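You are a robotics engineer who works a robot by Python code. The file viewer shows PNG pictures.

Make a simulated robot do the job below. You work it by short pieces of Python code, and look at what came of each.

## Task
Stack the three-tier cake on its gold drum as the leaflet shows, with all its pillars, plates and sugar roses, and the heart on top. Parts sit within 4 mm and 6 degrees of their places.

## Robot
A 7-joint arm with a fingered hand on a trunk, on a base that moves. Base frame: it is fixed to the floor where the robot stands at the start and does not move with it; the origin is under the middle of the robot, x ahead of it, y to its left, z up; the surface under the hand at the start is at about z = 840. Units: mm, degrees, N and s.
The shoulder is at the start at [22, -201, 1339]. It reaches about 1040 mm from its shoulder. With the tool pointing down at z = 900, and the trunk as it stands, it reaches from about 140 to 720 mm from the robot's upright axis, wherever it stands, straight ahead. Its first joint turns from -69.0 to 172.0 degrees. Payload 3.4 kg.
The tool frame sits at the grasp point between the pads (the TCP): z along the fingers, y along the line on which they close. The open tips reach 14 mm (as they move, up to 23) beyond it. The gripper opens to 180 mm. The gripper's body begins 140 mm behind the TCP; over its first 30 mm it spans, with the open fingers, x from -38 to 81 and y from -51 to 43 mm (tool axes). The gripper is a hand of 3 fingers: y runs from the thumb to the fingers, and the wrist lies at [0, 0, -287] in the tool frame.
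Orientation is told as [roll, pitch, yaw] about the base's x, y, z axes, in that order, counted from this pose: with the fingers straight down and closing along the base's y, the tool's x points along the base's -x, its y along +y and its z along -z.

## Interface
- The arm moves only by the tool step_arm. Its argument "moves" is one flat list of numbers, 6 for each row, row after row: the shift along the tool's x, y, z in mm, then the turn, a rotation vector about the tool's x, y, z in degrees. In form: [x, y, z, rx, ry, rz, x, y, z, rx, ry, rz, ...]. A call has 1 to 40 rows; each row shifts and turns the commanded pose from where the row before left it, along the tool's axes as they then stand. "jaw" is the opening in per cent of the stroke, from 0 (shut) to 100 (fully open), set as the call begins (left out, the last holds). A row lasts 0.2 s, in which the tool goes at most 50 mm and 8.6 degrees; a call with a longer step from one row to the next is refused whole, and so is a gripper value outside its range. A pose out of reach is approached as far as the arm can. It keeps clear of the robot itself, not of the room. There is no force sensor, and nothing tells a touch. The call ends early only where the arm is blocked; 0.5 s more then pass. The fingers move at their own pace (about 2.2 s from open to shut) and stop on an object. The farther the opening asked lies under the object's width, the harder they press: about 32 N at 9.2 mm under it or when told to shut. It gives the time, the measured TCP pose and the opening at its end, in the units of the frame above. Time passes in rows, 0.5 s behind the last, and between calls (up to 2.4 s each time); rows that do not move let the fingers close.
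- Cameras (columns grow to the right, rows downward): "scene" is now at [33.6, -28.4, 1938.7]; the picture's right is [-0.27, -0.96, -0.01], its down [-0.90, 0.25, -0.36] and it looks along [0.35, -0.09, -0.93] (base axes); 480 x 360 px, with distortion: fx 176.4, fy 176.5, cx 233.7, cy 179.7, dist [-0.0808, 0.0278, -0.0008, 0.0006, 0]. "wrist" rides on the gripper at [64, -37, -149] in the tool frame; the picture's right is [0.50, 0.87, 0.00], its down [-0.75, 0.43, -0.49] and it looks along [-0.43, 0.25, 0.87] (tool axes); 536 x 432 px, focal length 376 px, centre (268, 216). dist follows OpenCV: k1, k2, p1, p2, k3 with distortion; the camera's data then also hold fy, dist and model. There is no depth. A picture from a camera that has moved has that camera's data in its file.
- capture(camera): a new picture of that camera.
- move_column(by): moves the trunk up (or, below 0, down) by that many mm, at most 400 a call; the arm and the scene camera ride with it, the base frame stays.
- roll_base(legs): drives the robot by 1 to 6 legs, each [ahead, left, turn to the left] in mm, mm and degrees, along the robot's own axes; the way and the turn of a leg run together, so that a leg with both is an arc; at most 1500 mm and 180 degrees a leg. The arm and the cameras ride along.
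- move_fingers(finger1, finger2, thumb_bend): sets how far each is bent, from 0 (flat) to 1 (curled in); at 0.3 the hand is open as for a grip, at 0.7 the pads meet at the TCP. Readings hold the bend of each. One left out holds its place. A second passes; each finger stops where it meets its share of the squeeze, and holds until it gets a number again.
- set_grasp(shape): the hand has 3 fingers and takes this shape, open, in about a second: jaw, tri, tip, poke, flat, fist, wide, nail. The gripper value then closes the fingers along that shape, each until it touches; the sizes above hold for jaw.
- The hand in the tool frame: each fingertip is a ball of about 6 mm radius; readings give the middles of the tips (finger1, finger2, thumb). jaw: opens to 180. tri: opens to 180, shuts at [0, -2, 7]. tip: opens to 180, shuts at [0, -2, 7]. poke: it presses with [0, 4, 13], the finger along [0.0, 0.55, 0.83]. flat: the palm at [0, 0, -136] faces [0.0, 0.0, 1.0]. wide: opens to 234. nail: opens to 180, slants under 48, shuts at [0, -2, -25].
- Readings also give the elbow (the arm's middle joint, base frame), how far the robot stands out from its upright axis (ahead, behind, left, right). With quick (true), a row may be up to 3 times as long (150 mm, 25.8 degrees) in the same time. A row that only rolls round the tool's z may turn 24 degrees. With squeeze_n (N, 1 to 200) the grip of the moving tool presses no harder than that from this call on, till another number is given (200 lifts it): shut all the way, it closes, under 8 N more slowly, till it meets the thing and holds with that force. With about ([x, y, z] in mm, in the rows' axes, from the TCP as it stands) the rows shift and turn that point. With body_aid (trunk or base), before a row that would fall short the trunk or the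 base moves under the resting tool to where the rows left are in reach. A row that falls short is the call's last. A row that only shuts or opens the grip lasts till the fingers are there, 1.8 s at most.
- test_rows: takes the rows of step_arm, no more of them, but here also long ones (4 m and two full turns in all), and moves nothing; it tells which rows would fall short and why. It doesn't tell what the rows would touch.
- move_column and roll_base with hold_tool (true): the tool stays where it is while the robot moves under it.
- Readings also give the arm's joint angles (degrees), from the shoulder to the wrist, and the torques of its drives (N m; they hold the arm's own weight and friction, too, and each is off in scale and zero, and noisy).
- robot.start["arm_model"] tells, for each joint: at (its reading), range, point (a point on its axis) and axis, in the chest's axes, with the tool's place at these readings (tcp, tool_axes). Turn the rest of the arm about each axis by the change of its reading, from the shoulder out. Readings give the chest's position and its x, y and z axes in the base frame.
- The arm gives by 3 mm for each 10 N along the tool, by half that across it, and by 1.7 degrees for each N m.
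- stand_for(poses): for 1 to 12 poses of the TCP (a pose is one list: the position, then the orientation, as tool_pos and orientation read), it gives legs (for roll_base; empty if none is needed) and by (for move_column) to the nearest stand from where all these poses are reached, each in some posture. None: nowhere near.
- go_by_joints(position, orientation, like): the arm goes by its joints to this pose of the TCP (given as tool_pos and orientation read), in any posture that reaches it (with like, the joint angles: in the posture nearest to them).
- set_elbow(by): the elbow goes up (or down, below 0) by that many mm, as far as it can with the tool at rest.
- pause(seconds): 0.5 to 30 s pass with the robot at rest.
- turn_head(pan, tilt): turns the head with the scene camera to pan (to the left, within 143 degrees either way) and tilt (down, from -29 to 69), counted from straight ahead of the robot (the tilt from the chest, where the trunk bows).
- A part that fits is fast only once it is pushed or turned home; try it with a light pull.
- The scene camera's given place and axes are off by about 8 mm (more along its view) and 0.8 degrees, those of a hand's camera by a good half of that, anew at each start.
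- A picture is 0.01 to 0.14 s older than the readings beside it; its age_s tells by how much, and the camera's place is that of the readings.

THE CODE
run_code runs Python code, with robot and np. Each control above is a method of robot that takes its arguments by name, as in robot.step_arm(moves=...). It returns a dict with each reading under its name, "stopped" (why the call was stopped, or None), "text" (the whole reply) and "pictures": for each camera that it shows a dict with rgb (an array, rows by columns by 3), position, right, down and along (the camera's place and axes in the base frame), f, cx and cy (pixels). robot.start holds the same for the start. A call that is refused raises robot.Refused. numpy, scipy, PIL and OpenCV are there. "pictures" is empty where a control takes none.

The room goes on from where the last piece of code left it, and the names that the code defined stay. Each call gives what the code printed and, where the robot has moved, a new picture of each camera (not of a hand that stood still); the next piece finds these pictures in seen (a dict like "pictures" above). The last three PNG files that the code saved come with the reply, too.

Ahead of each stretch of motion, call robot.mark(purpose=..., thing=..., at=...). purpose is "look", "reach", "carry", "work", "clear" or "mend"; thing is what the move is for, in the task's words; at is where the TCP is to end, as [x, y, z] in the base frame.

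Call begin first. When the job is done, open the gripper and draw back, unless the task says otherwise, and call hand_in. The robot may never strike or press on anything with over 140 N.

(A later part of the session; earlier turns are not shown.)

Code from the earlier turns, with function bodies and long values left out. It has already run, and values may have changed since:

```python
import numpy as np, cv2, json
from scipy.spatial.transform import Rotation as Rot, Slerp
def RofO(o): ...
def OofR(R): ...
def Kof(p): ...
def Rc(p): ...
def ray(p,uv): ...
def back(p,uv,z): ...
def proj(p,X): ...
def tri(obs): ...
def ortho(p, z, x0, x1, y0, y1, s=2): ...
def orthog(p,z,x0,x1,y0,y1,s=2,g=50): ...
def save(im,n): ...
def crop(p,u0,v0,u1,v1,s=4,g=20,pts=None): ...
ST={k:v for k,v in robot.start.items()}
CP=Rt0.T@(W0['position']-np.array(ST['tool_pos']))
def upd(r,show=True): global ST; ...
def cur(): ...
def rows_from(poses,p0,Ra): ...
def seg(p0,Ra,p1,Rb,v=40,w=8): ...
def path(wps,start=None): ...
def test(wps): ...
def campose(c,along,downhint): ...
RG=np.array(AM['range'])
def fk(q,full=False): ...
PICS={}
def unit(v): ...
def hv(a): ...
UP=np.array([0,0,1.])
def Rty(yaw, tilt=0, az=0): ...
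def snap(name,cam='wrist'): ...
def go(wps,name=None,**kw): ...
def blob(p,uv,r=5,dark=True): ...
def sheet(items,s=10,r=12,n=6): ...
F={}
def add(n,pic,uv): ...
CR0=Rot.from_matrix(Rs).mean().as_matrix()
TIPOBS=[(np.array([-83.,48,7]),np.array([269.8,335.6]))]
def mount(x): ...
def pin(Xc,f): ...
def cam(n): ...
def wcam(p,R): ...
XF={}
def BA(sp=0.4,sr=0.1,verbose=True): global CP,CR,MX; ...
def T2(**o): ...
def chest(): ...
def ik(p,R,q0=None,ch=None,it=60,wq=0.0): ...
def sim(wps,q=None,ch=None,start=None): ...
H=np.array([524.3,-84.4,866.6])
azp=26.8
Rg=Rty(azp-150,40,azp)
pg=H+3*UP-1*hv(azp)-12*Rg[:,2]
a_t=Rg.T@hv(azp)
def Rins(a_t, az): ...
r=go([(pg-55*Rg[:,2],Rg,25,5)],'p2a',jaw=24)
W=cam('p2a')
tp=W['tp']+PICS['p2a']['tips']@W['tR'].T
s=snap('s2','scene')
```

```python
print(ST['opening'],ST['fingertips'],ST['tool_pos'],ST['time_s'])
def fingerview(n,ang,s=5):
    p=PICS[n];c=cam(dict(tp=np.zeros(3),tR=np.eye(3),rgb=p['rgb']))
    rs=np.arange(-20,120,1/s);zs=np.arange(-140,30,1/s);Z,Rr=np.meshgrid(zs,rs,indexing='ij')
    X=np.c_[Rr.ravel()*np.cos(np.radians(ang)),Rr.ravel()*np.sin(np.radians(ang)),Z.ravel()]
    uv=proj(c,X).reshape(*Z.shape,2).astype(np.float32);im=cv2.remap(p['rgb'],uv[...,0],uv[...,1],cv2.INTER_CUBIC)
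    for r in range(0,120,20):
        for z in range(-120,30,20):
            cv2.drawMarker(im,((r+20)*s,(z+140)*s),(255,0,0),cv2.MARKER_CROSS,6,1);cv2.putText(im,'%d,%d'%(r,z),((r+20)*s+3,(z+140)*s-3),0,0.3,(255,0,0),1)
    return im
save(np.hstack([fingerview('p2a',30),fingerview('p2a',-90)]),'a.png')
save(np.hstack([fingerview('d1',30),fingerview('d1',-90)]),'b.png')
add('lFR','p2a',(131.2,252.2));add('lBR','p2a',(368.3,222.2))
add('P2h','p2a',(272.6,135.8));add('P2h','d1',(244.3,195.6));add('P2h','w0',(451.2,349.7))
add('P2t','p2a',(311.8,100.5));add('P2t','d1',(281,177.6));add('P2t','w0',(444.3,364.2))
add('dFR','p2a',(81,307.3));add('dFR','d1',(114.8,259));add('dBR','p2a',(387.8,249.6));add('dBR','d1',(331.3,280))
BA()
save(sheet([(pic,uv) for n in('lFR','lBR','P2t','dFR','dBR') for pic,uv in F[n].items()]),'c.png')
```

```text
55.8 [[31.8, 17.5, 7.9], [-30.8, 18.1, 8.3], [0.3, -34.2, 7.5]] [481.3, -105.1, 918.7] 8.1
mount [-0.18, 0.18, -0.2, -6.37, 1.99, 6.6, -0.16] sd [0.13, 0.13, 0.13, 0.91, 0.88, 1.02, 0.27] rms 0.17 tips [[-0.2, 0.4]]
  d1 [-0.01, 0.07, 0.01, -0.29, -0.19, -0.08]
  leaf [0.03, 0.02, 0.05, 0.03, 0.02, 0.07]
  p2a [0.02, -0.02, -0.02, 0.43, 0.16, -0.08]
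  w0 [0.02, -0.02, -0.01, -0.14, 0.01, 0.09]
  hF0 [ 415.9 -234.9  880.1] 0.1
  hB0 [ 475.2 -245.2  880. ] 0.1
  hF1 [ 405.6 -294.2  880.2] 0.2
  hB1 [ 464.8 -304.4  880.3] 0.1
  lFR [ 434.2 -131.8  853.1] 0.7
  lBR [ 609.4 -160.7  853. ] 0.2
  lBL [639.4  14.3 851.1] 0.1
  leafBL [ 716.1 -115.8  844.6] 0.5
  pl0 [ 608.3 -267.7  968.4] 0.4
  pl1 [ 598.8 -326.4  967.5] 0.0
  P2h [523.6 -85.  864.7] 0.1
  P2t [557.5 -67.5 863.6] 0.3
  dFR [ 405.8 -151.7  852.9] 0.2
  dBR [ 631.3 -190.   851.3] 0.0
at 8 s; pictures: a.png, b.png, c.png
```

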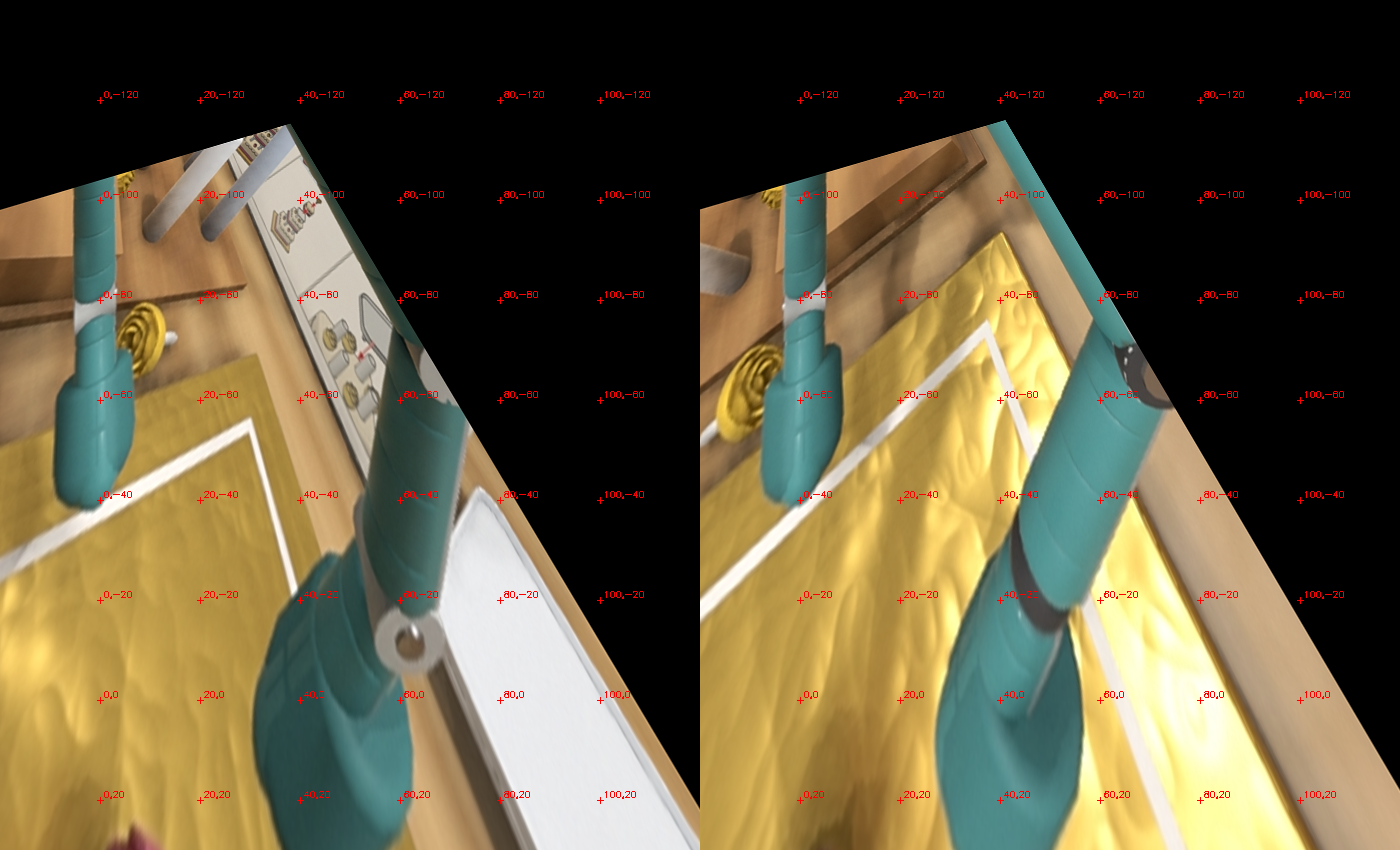

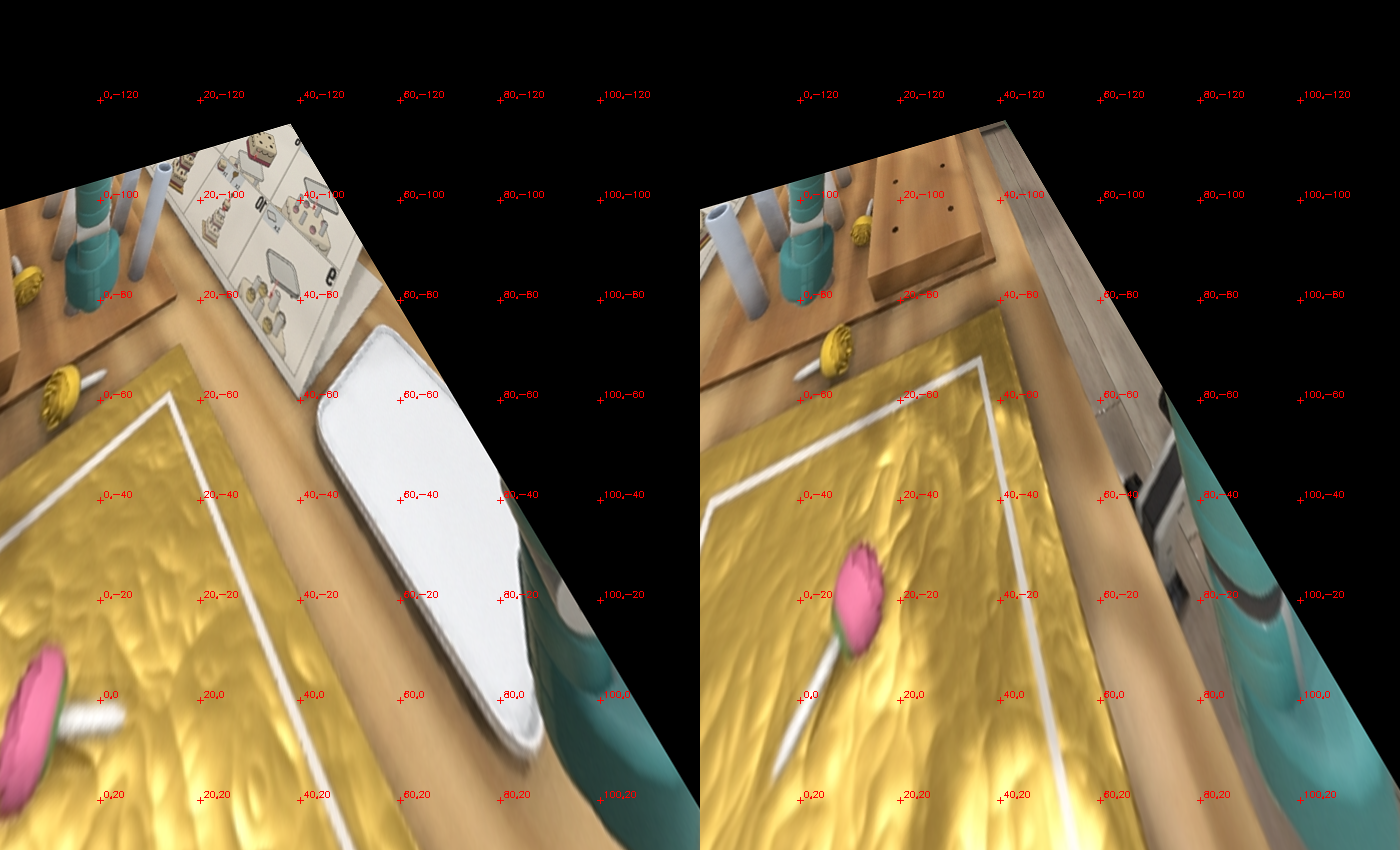

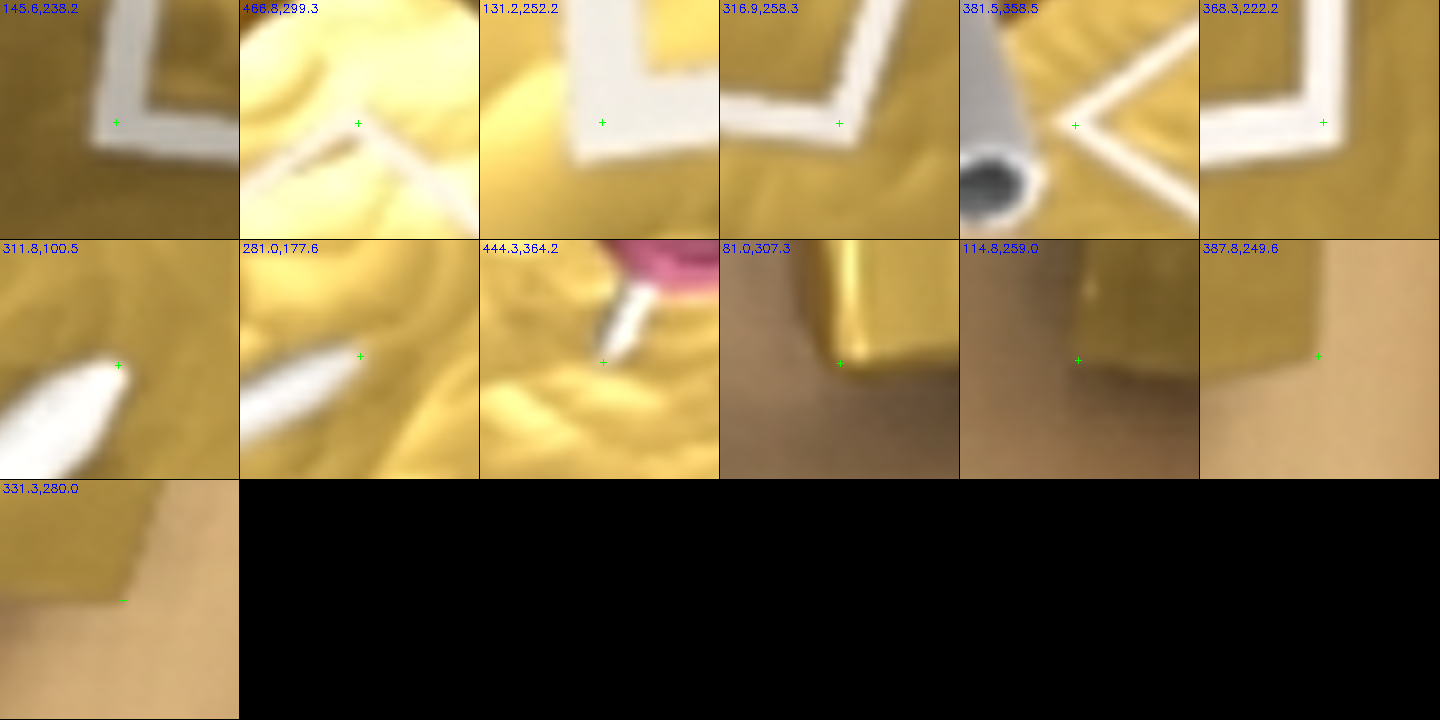

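```python
p=snap('p2b');print(ST['opening'],ST['fingertips'],ST['tool_pos'],ST['orientation'],ST['time_s'])
print(p['tR'].T@(p['position']-p['tp']))
W=cam('p2b');tp=W['tp']+p['tips']@W['tR'].T
save(crop(W,130,80,420,300,5,20,proj(W,np.vstack([tp,XF['P2h'],XF['P2t'],XF['lFR'],XF['lBR']]))),'a.png')
```

```text
55.8 [[31.8, 17.5, 7.9], [-30.8, 18.1, 8.3], [0.3, -34.2, 7.5]] [481.3, -105.1, 918.7] [22.4, 33.9, -116.3] 8.1
[  63.9  -37.  -148.6]
at 8 s; pictures: a.png
```

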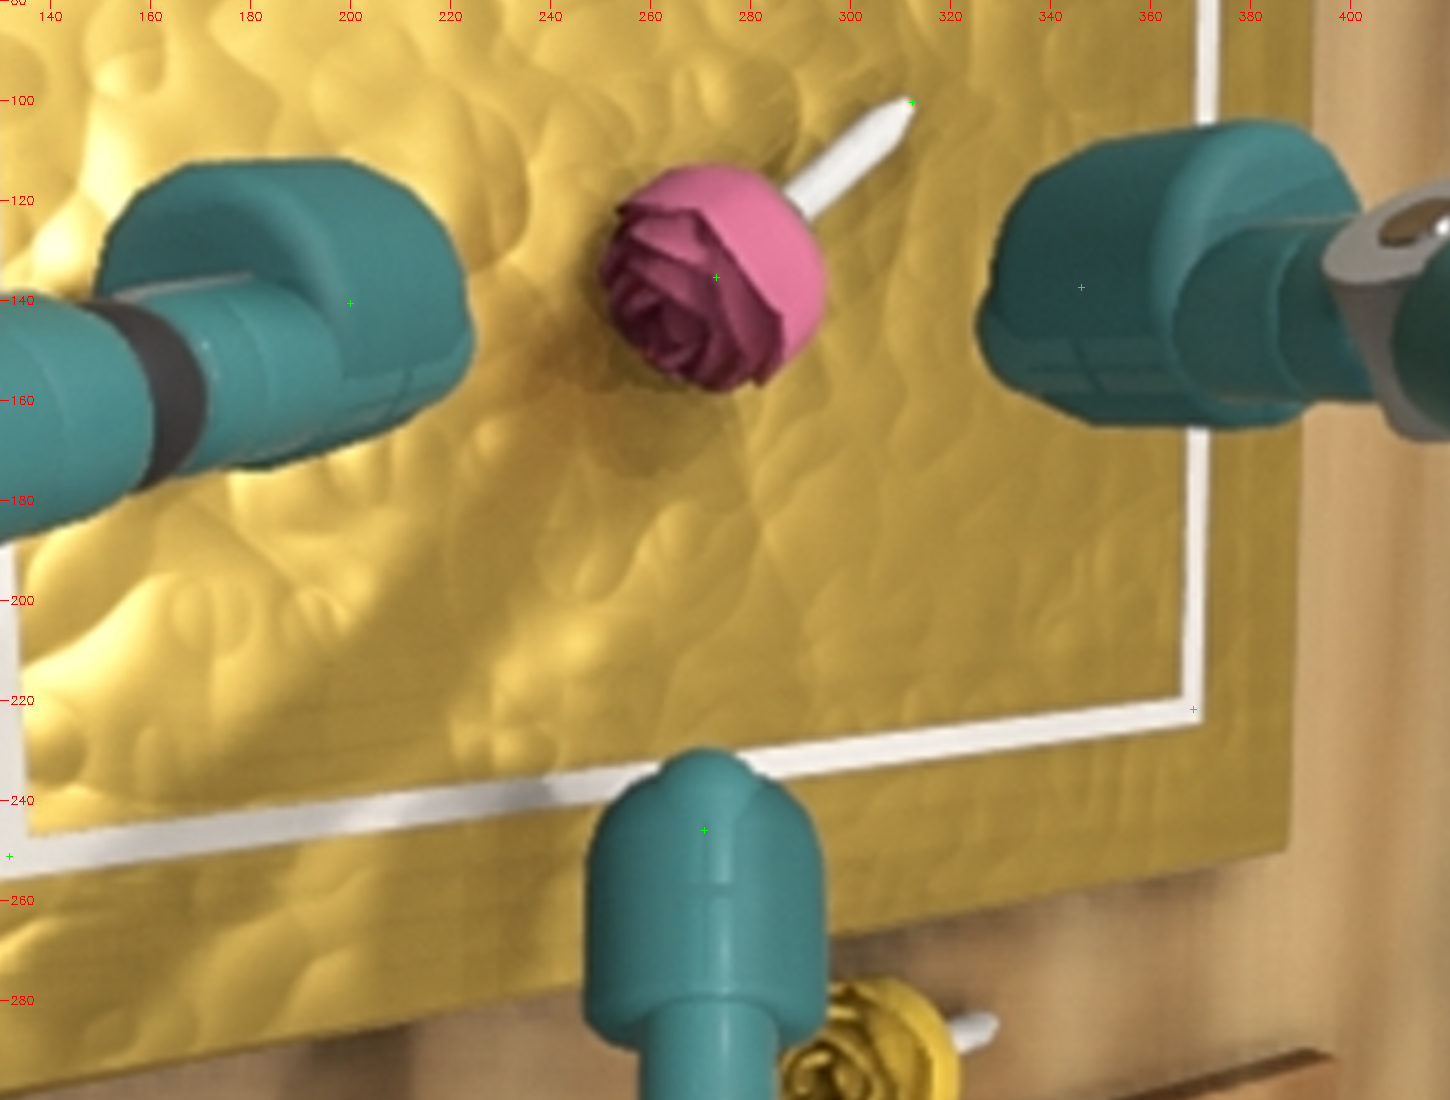

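```python
r=robot.capture(camera='wrist');print(r['text'],r.keys())
upd(robot.pause(seconds=0.5));print(ST['fingertips'])
p=snap('p2b');print(p['tR'].T@(p['position']-p['tp']))
for n in('w0','leaf','d1','p2a','p2b'):
    p=PICS[n];print(n,p['position'].tolist(),(p['tR'].T@(p['position']-p['tp'])).round(2).tolist(),Rot.from_matrix(p['tR'].T@Rc(p)@CR0.T).as_rotvec(degrees=True).round(2).tolist(),p['age_s'])
```

```text
taken dict_keys(['stopped', 'text', 'taken', 'pictures'])
t 8.7 pos [481.2, -105.4, 918.6] ori [22.4, 33.9, -116.3] open 41.3 stop None 
  q [30.5, 57.0, -72.8, 136.2, 11.5, -62.9, 116.9] bend [0.61, 0.6, 0.61]
[[23.8, 14.6, 8.7], [-24.0, 13.5, 7.4], [0.1, -28.0, 7.1]]
[  64.1  -36.9 -148.5]
w0 [235.7, -607.8, 1308.7] [64.69, -36.13, -148.72] [-0.08, -0.14, 0.09] 0.055
leaf [479.6, -279.7, 1214.3] [64.64, -36.96, -151.84] [0.06, 0.06, -0.1] 0.036
d1 [458.9, 30.2, 1195.2] [62.4, -37.86, -149.13] [0.02, 0.08, 0.01] 0.05
p2a [393.0, -78.9, 1056.8] [64.05, -36.92, -148.63] [-0.15, 0.03, 0.12] 0.039
p2b [393.0, -79.1, 1056.6] [64.1, -36.93, -148.46] [-0.16, 0.01, 0.13] 0.049
at 9 s; pictures: scene, wrist
```

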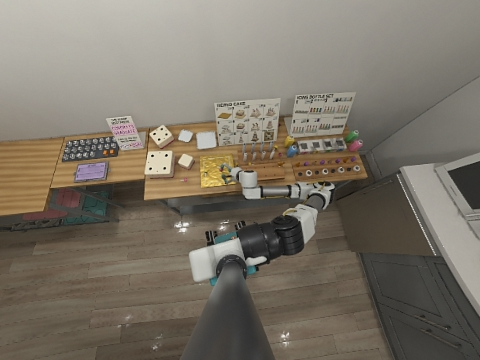

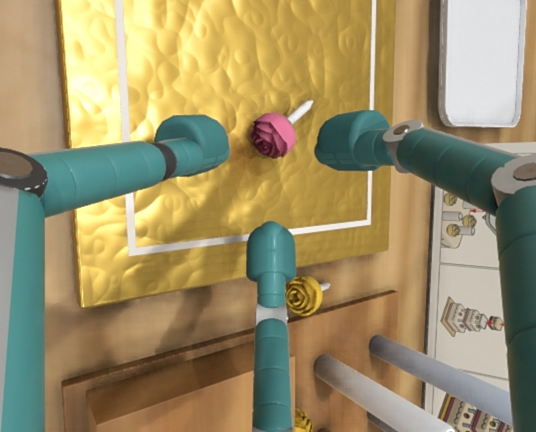

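```python
TIPOBS.append((np.array([-24.,13.85,7.7]),np.array([270.8,234.5])))
def rosegrasp(H,azp,tilt=40,top='f1',up=4.5,fw=-1.3):
    R=Rty(azp-dict(f1=150,f2=30,th=-90)[top],tilt,azp);return np.array(H)+up*UP+fw*hv(azp)-7.5*R[:,2],R
def shut(n=10,jaw=0,name=None):
    r=upd(robot.step_arm(moves=[0]*6,jaw=jaw,squeeze_n=n));print('  tips',ST['fingertips'])
    if name: snap(name)
H=XF['P2h'];a=XF['P2t']-H;azp=np.degrees(np.arctan2(a[1],a[0]));print(azp)
pg,Rg=rosegrasp(H,azp)
go([(pg-12*Rg[:,2],Rg,22,5),(pg,Rg,6,5)],'p2c')
W=cam('p2c');save(crop(W,170,100,380,280,6,20,proj(W,np.vstack([XF['P2h'],XF['P2t']]))),'a.png')
```

```text
27.296597993990712
t 10.6 pos [518.8, -87.6, 874.6] ori [23.0, 34.1, -116.2] open 42.0 stop None 
  q [31.7, 50.8, -74.4, 125.9, 10.5, -58.8, 115.7] bend [0.6, 0.6, 0.61]
  err [ 0.6  0.2 -0.4] [ 0.2 -0.3 -0.6]
at 11 s; pictures: scene, wrist, a.png
```

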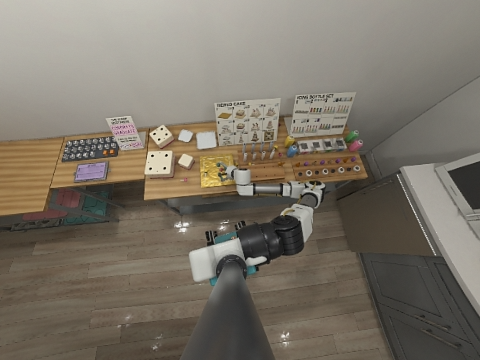

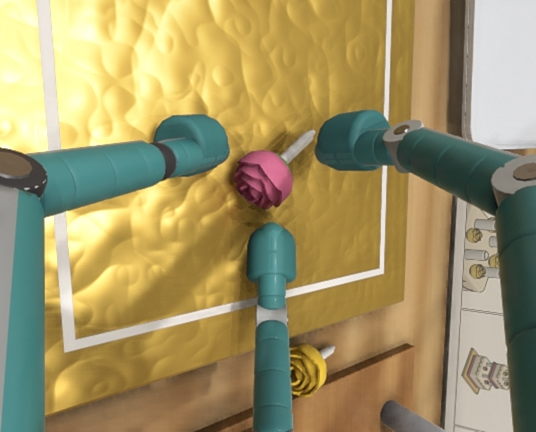

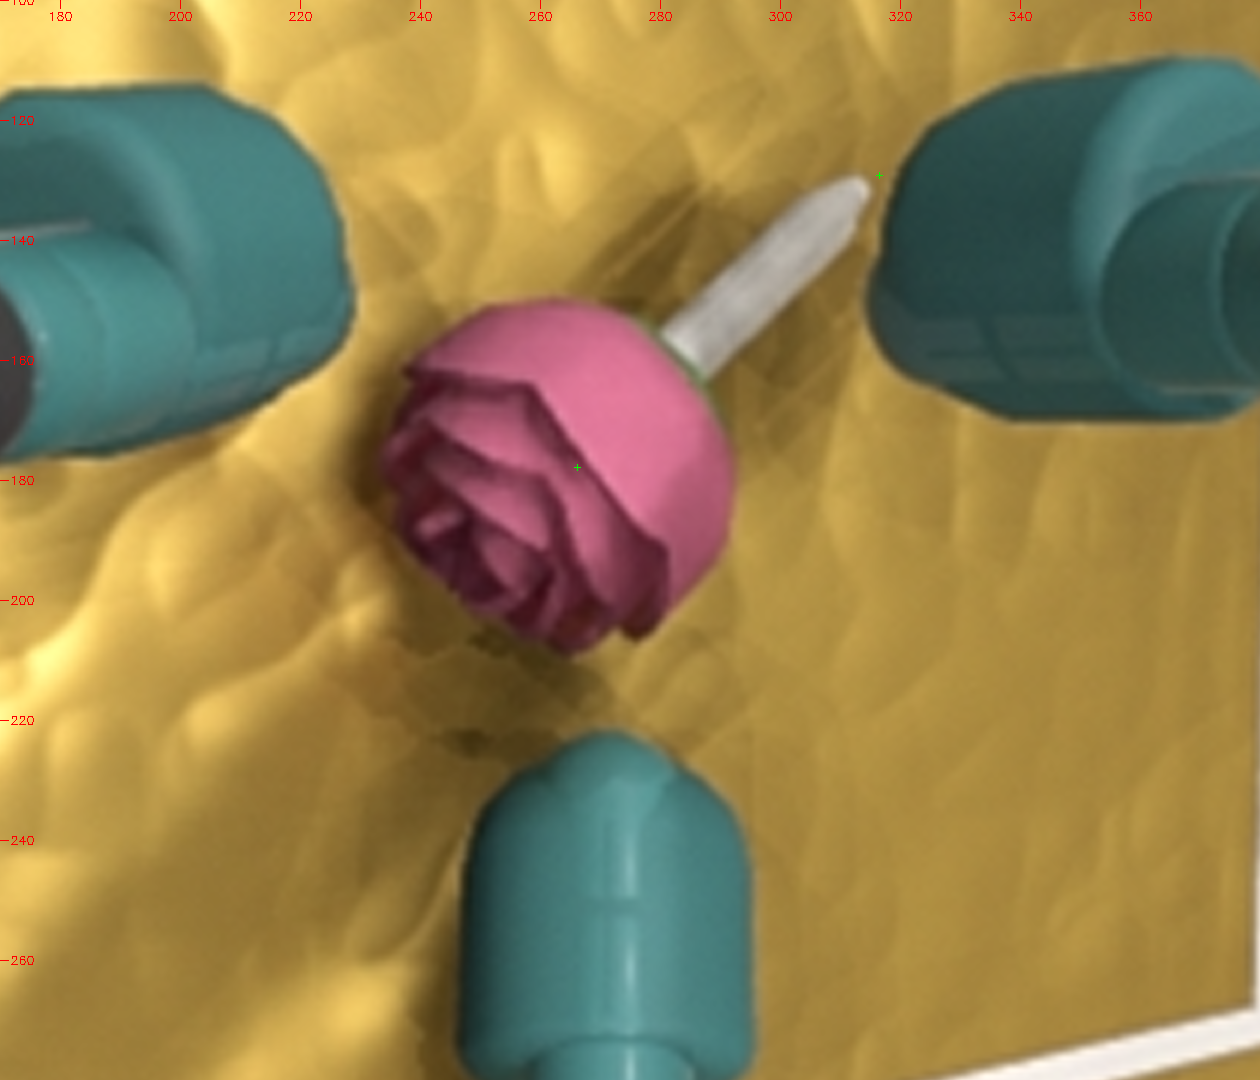

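```python
add('lFR','p2c',(68.3,345.5));add('lBR','p2c',(381.8,270.8));add('P2t','p2c',(314.2,130.4));add('P2h','p2c',(263.3,179.3))
shut(10,name='p2d')
W=cam('p2d');save(crop(W,170,100,380,280,6,20,proj(W,np.vstack([XF['P2h'],XF['P2t']]))),'a.png')
save(sheet([('p2c',F[n]['p2c']) for n in('lFR','lBR','P2t')]),'b.png')
```

```text
t 12.2 pos [518.7, -88.4, 877.7] ori [23.2, 34.2, -116.1] open 18.3 stop None 
  q [31.7, 51.0, -74.3, 126.2, 10.4, -59.0, 115.8] bend [0.67, 0.67, 0.67]
  tips [[11.8, 7.2, 6.9], [-13.2, 6.9, 5.5], [-0.2, -10.3, 5.9]]
at 12 s; pictures: scene, wrist, a.png, b.png
```

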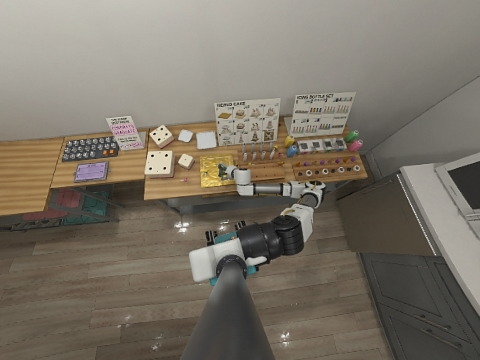

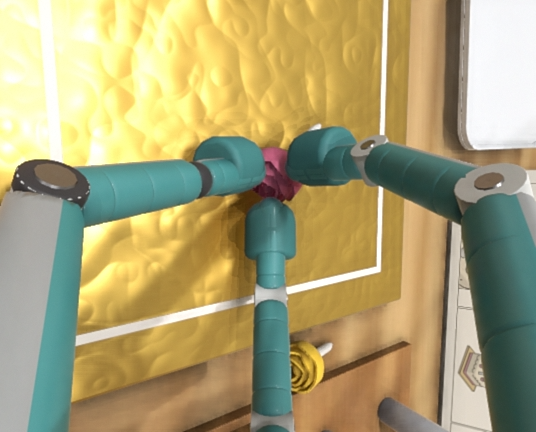

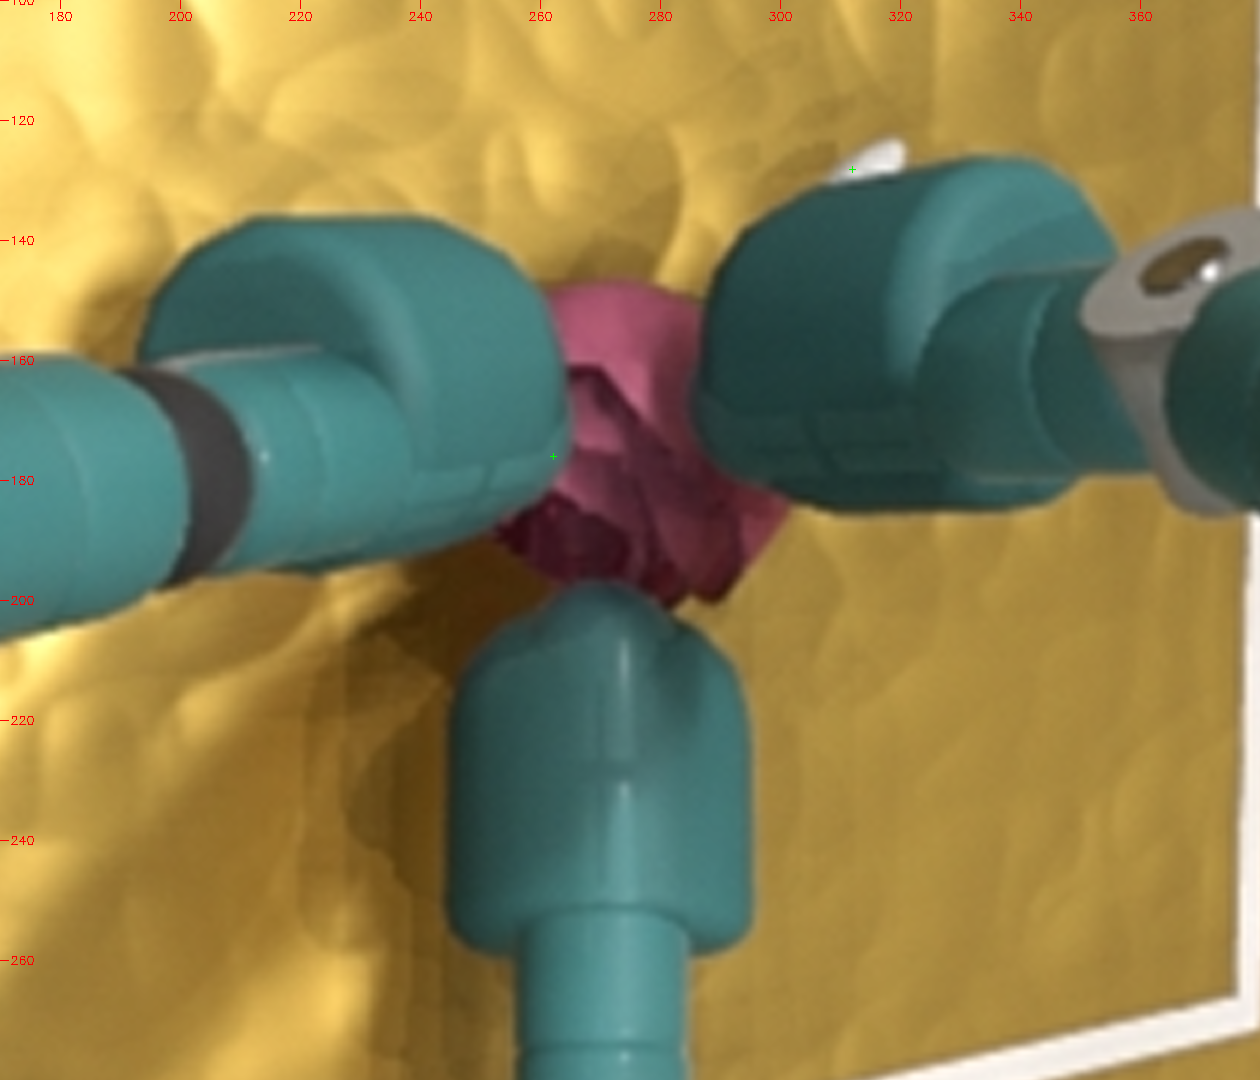

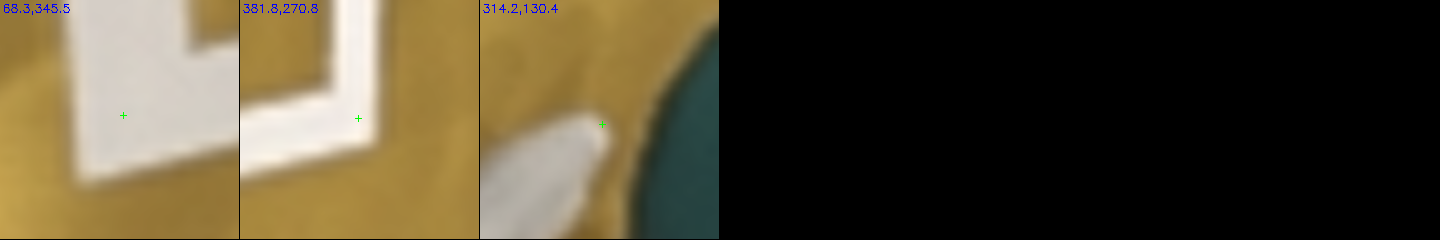

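```python
robot.mark(purpose='mend',thing='pink sugar rose on the drum',at=ST['tool_pos'])
upd(robot.step_arm(moves=[0]*6,jaw=25));print(ST['fingertips'])
snap('p2e')
W=cam('p2e');save(crop(W,170,90,380,280,6,20,proj(W,np.vstack([XF['P2h'],XF['P2t']]))),'a.png')
```

```text
t 13.7 pos [519.1, -88.0, 874.9] ori [22.9, 34.1, -116.3] open 44.3 stop None 
  q [31.7, 50.8, -74.4, 126.0, 10.5, -58.9, 115.8] bend [0.6, 0.6, 0.6]
[[24.8, 14.9, 7.3], [-25.6, 14.8, 7.5], [-0.4, -28.1, 6.3]]
at 14 s; pictures: scene, wrist, a.png
```

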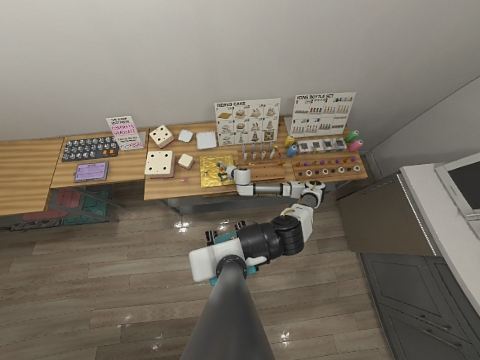

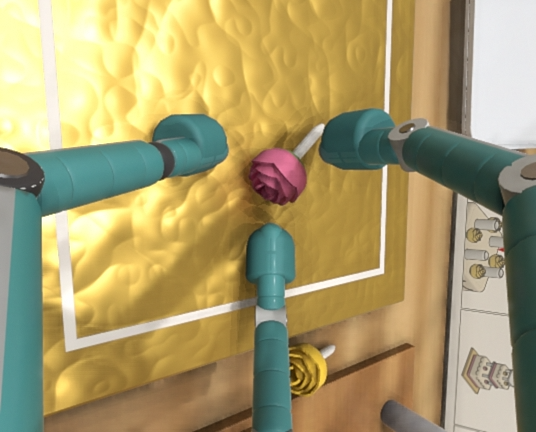

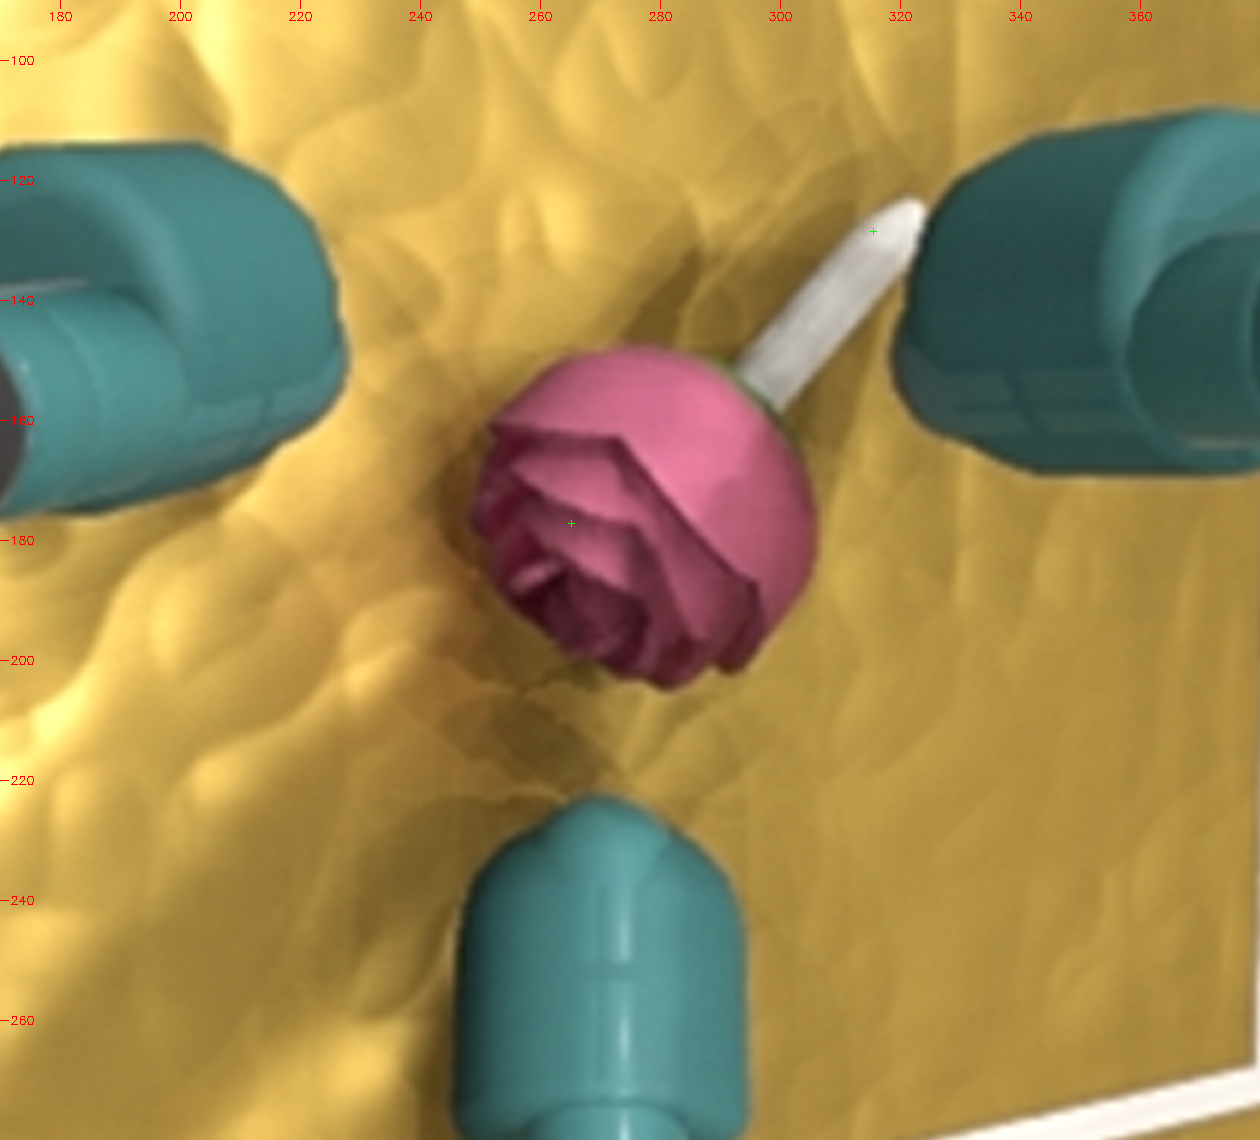

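```python
add('lFR','p2c',(68.5,345.7));add('lBR','p2c',(381.3,270.6))
BA()
c=cam('p2e');zc=XF['P2h'][2]
H=back(c,(277.3,176.2),zc);T=back(c,(323,123.8),XF['P2t'][2]);a=T-H;print(H,T,np.linalg.norm(a),np.degrees(np.arctan2(a[1],a[0])))
azp=np.degrees(np.arctan2(a[1],a[0]));B=np.c_[hv(azp),hv(azp+90),UP]
for n in('p2c','p2d'):
    p=PICS[n];tp=p['tp']+p['tips']@p['tR'].T;print(n,((tp-H)@B).round(1).tolist())
p=PICS['p2c'];tp=p['tp']+p['tips']@p['tR'].T;print(((tp-XF['P2h'])@B).round(1).tolist())
```

```text
mount [-0.19, 0.12, -0.24, -5.87, 1.85, 6.84, -0.15] sd [0.12, 0.11, 0.12, 0.75, 0.68, 1.01, 0.24] rms 0.18 tips [[-0.1, 1.3], [-0.4, -0.7]]
  d1 [0.0, 0.06, -0.01, -0.32, -0.18, -0.16]
  leaf [0.05, 0.02, 0.06, 0.09, 0.09, 0.11]
  p2a [0.02, 0.01, -0.07, 0.01, -0.0, -0.42]
  p2c [-0.02, 0.01, 0.09, 0.48, 0.09, 0.35]
  w0 [0.03, 0.01, -0.0, -0.21, 0.01, 0.09]
  hF0 [ 415.6 -235.   879.2] 0.1
  hB0 [ 475.  -245.3  879.2] 0.1
  hF1 [ 405.3 -294.4  879.4] 0.2
  hB1 [ 464.6 -304.5  879.5] 0.1
  lFR [ 433.9 -131.5  851.8] 0.7
  lBR [ 609.4 -160.6  852. ] 0.2
  lBL [639.6  14.8 849.9] 0.1
  leafBL [ 716.3 -115.6  843.5] 0.5
  pl0 [ 608.3 -267.7  967.7] 0.5
  pl1 [ 598.7 -326.4  966.9] 0.0
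  P2h [523.5 -84.8 863.7] 0.3
  P2t [557.5 -67.2 862.7] 0.3
  dFR [ 405.4 -151.6  851.8] 0.2
  dBR [ 631.3 -190.   850.1] 0.1
[531.  -85.4 863.7] [563.6 -65.3 862.7] 38.342570198502415 31.70403985877796
p2c [[15.2, 1.4, 22.3], [-19.6, -18.3, -3.3], [-15.3, 29.3, -3.5]]
p2d [[2.9, 2.3, 17.7], [-15.6, -8.4, 4.6], [-11.4, 12.7, 6.0]]
[[21.3, -3.0, 22.3], [-13.5, -22.8, -3.3], [-9.3, 24.8, -3.5]]
at 14 s; pictures: none, as the robot has not moved
```

```python
pg,Rg=rosegrasp(H,azp,40,'f1',2.6,4.5)
robot.mark(purpose='mend',thing='pink sugar rose on the drum',at=pg.round().tolist())
go([(pg,Rg,5,3)],jaw=22)
p,R=cur();B=np.c_[hv(azp),hv(azp+90),UP];print(((p+np.array(ST['fingertips'])@R.T-H)@B).round(1).tolist())
shut(7,name='p2f')
p,R=cur();print(((p+np.array(ST['fingertips'])@R.T-H)@B).round(1).tolist())
W=cam('p2f');save(crop(W,170,100,380,280,6,20,proj(W,np.vstack([H,T]))),'a.png')
```

```text
t 14.7 pos [529.6, -84.5, 874.0] ori [22.7, 33.6, -111.1] open 38.8 stop None 
  q [34.6, 51.6, -75.1, 124.0, 16.1, -54.4, 109.4] bend [0.61, 0.61, 0.61]
  err [-1.1  1.1  1.9] [-0.2  0.1  0.2]
[[24.2, 1.7, 20.9], [-6.4, -18.8, -3.6], [-7.0, 24.1, -3.1]]
t 16.0 pos [531.1, -84.3, 873.4] ori [22.8, 33.5, -111.1] open 23.0 stop None 
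  q [34.6, 51.5, -75.1, 123.8, 16.0, -54.4, 109.4] bend [0.67, 0.65, 0.65]
  tips [[11.5, 6.8, 6.5], [-16.4, 9.2, 6.9], [0.1, -16.6, 6.9]]
[[15.1, 0.8, 13.2], [-2.2, -15.3, -1.7], [-1.2, 15.3, -0.9]]
at 16 s; pictures: scene, wrist, a.png
```

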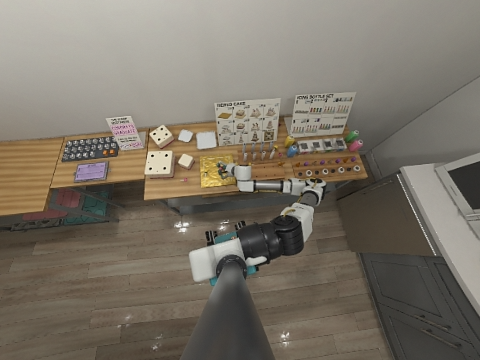

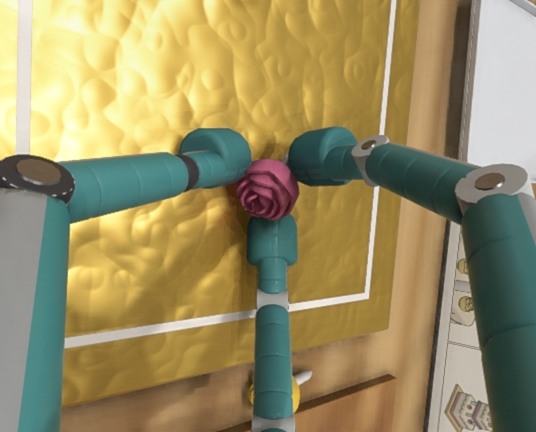

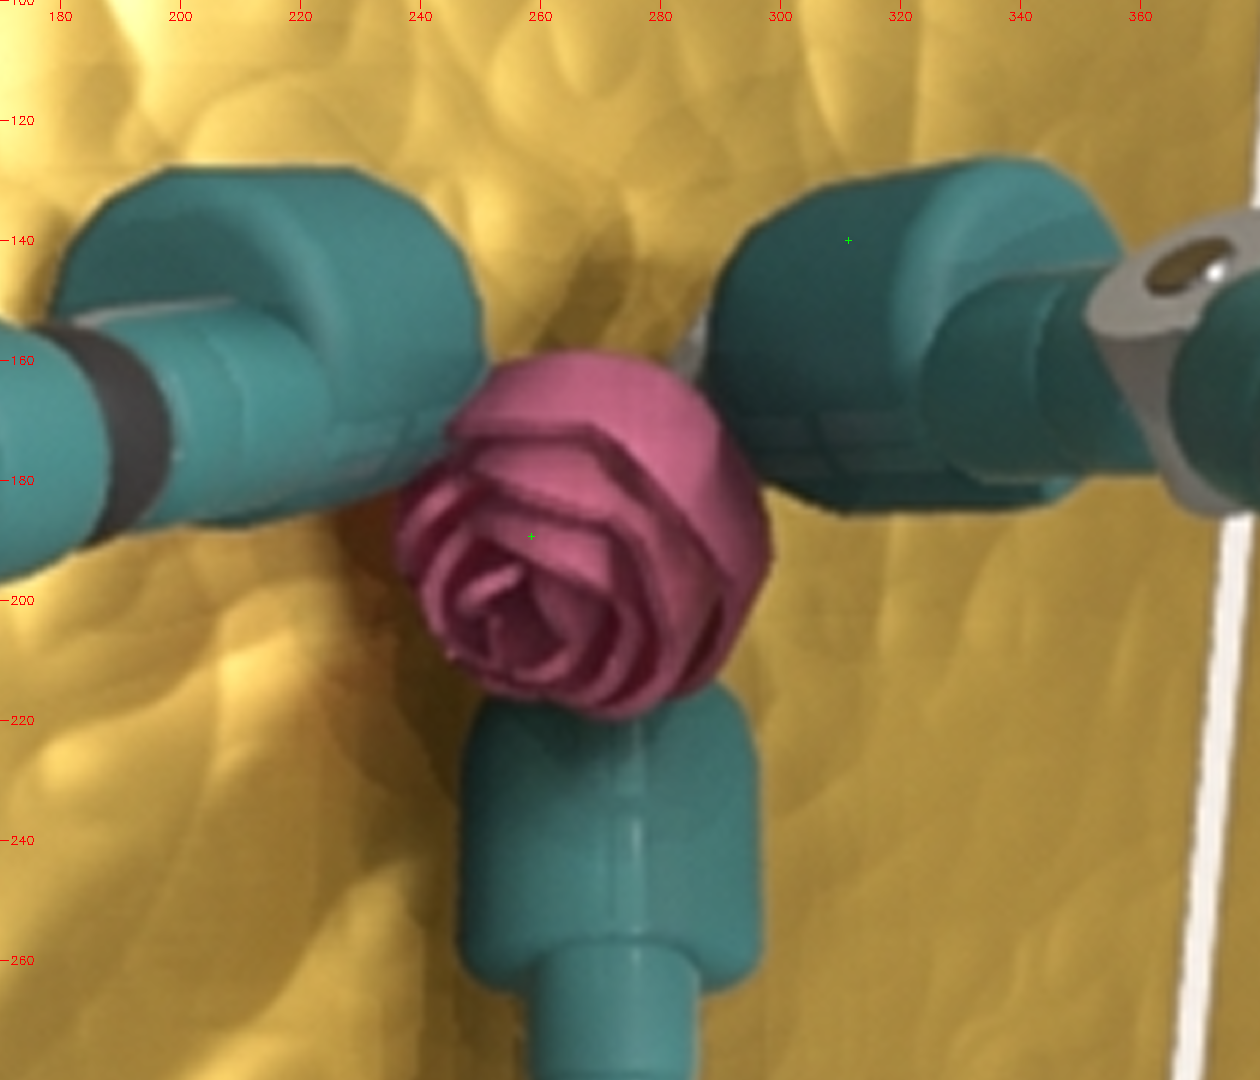

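```python
robot.mark(purpose='carry',thing='pink sugar rose to the rack',at=(XF['hF0']+[0,0,20]).round().tolist())
p,R=cur();go([(p+[0,0,40],R,10,5)],'p2g');print(ST['fingertips'])
W=cam('p2g');save(crop(W,170,100,380,280,6,20),'a.png')
s=snap('s3','scene');save(crop(s,205,150,245,185,24,10),'b.png')
```

```text
t 17.7 pos [531.3, -85.5, 912.0] ori [22.8, 33.5, -111.1] open 23.0 stop None 
  q [37.3, 53.0, -73.5, 128.5, 20.3, -58.6, 108.7] bend [0.67, 0.65, 0.65]
  err [ 0.2 -1.2 -1.4] [ 0.  0. -0.]
[[11.5, 6.8, 6.5], [-16.4, 9.2, 6.9], [0.1, -16.6, 6.9]]
at 18 s; pictures: scene, wrist, a.png, b.png
```

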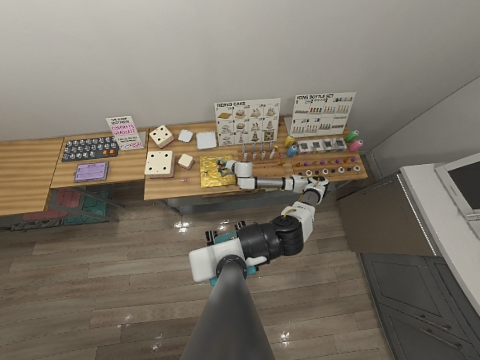

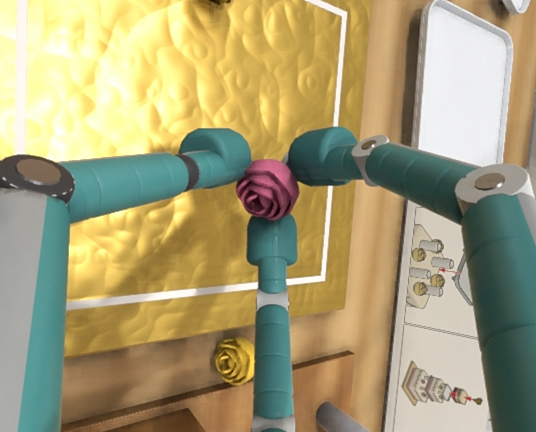

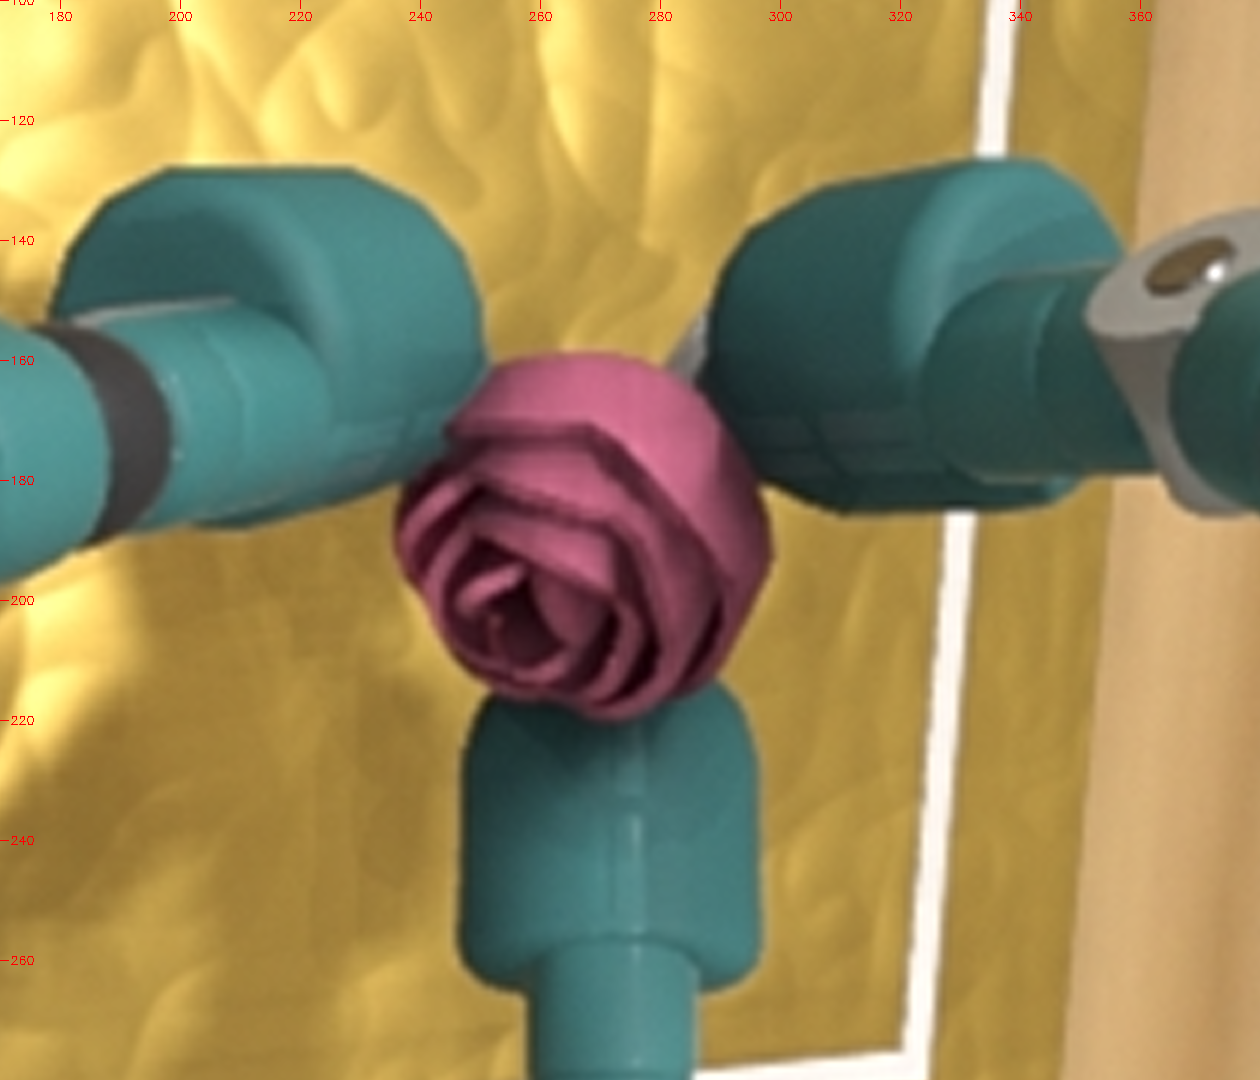

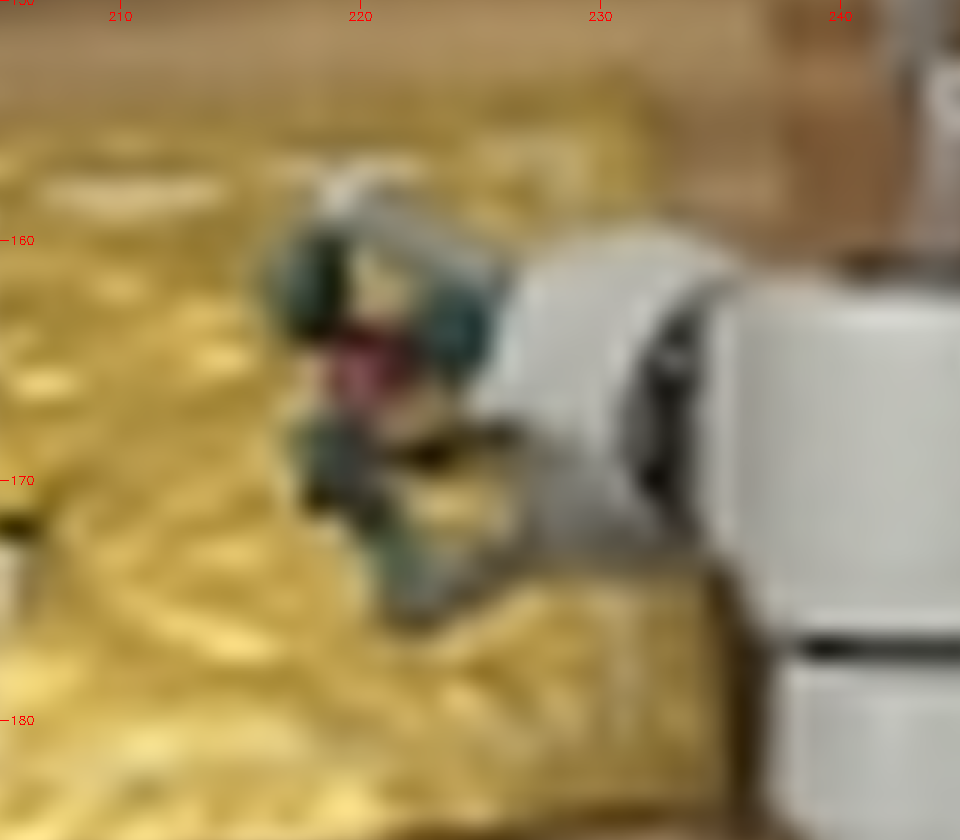

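```python
def enh(p,u,v,r=36,s=10):
    p=PICS[p] if isinstance(p,str) else p
    o=crop(p,u-r,v-r,u+r,v+r,s,10); return o
save(np.vstack([np.hstack([enh('p2a',272,136),enh('p2c',263,179)]),np.hstack([enh('p2e',277,176),enh('p2g',268,186)])]),'a.png')
```

```text
at 18 s; pictures: a.png
```

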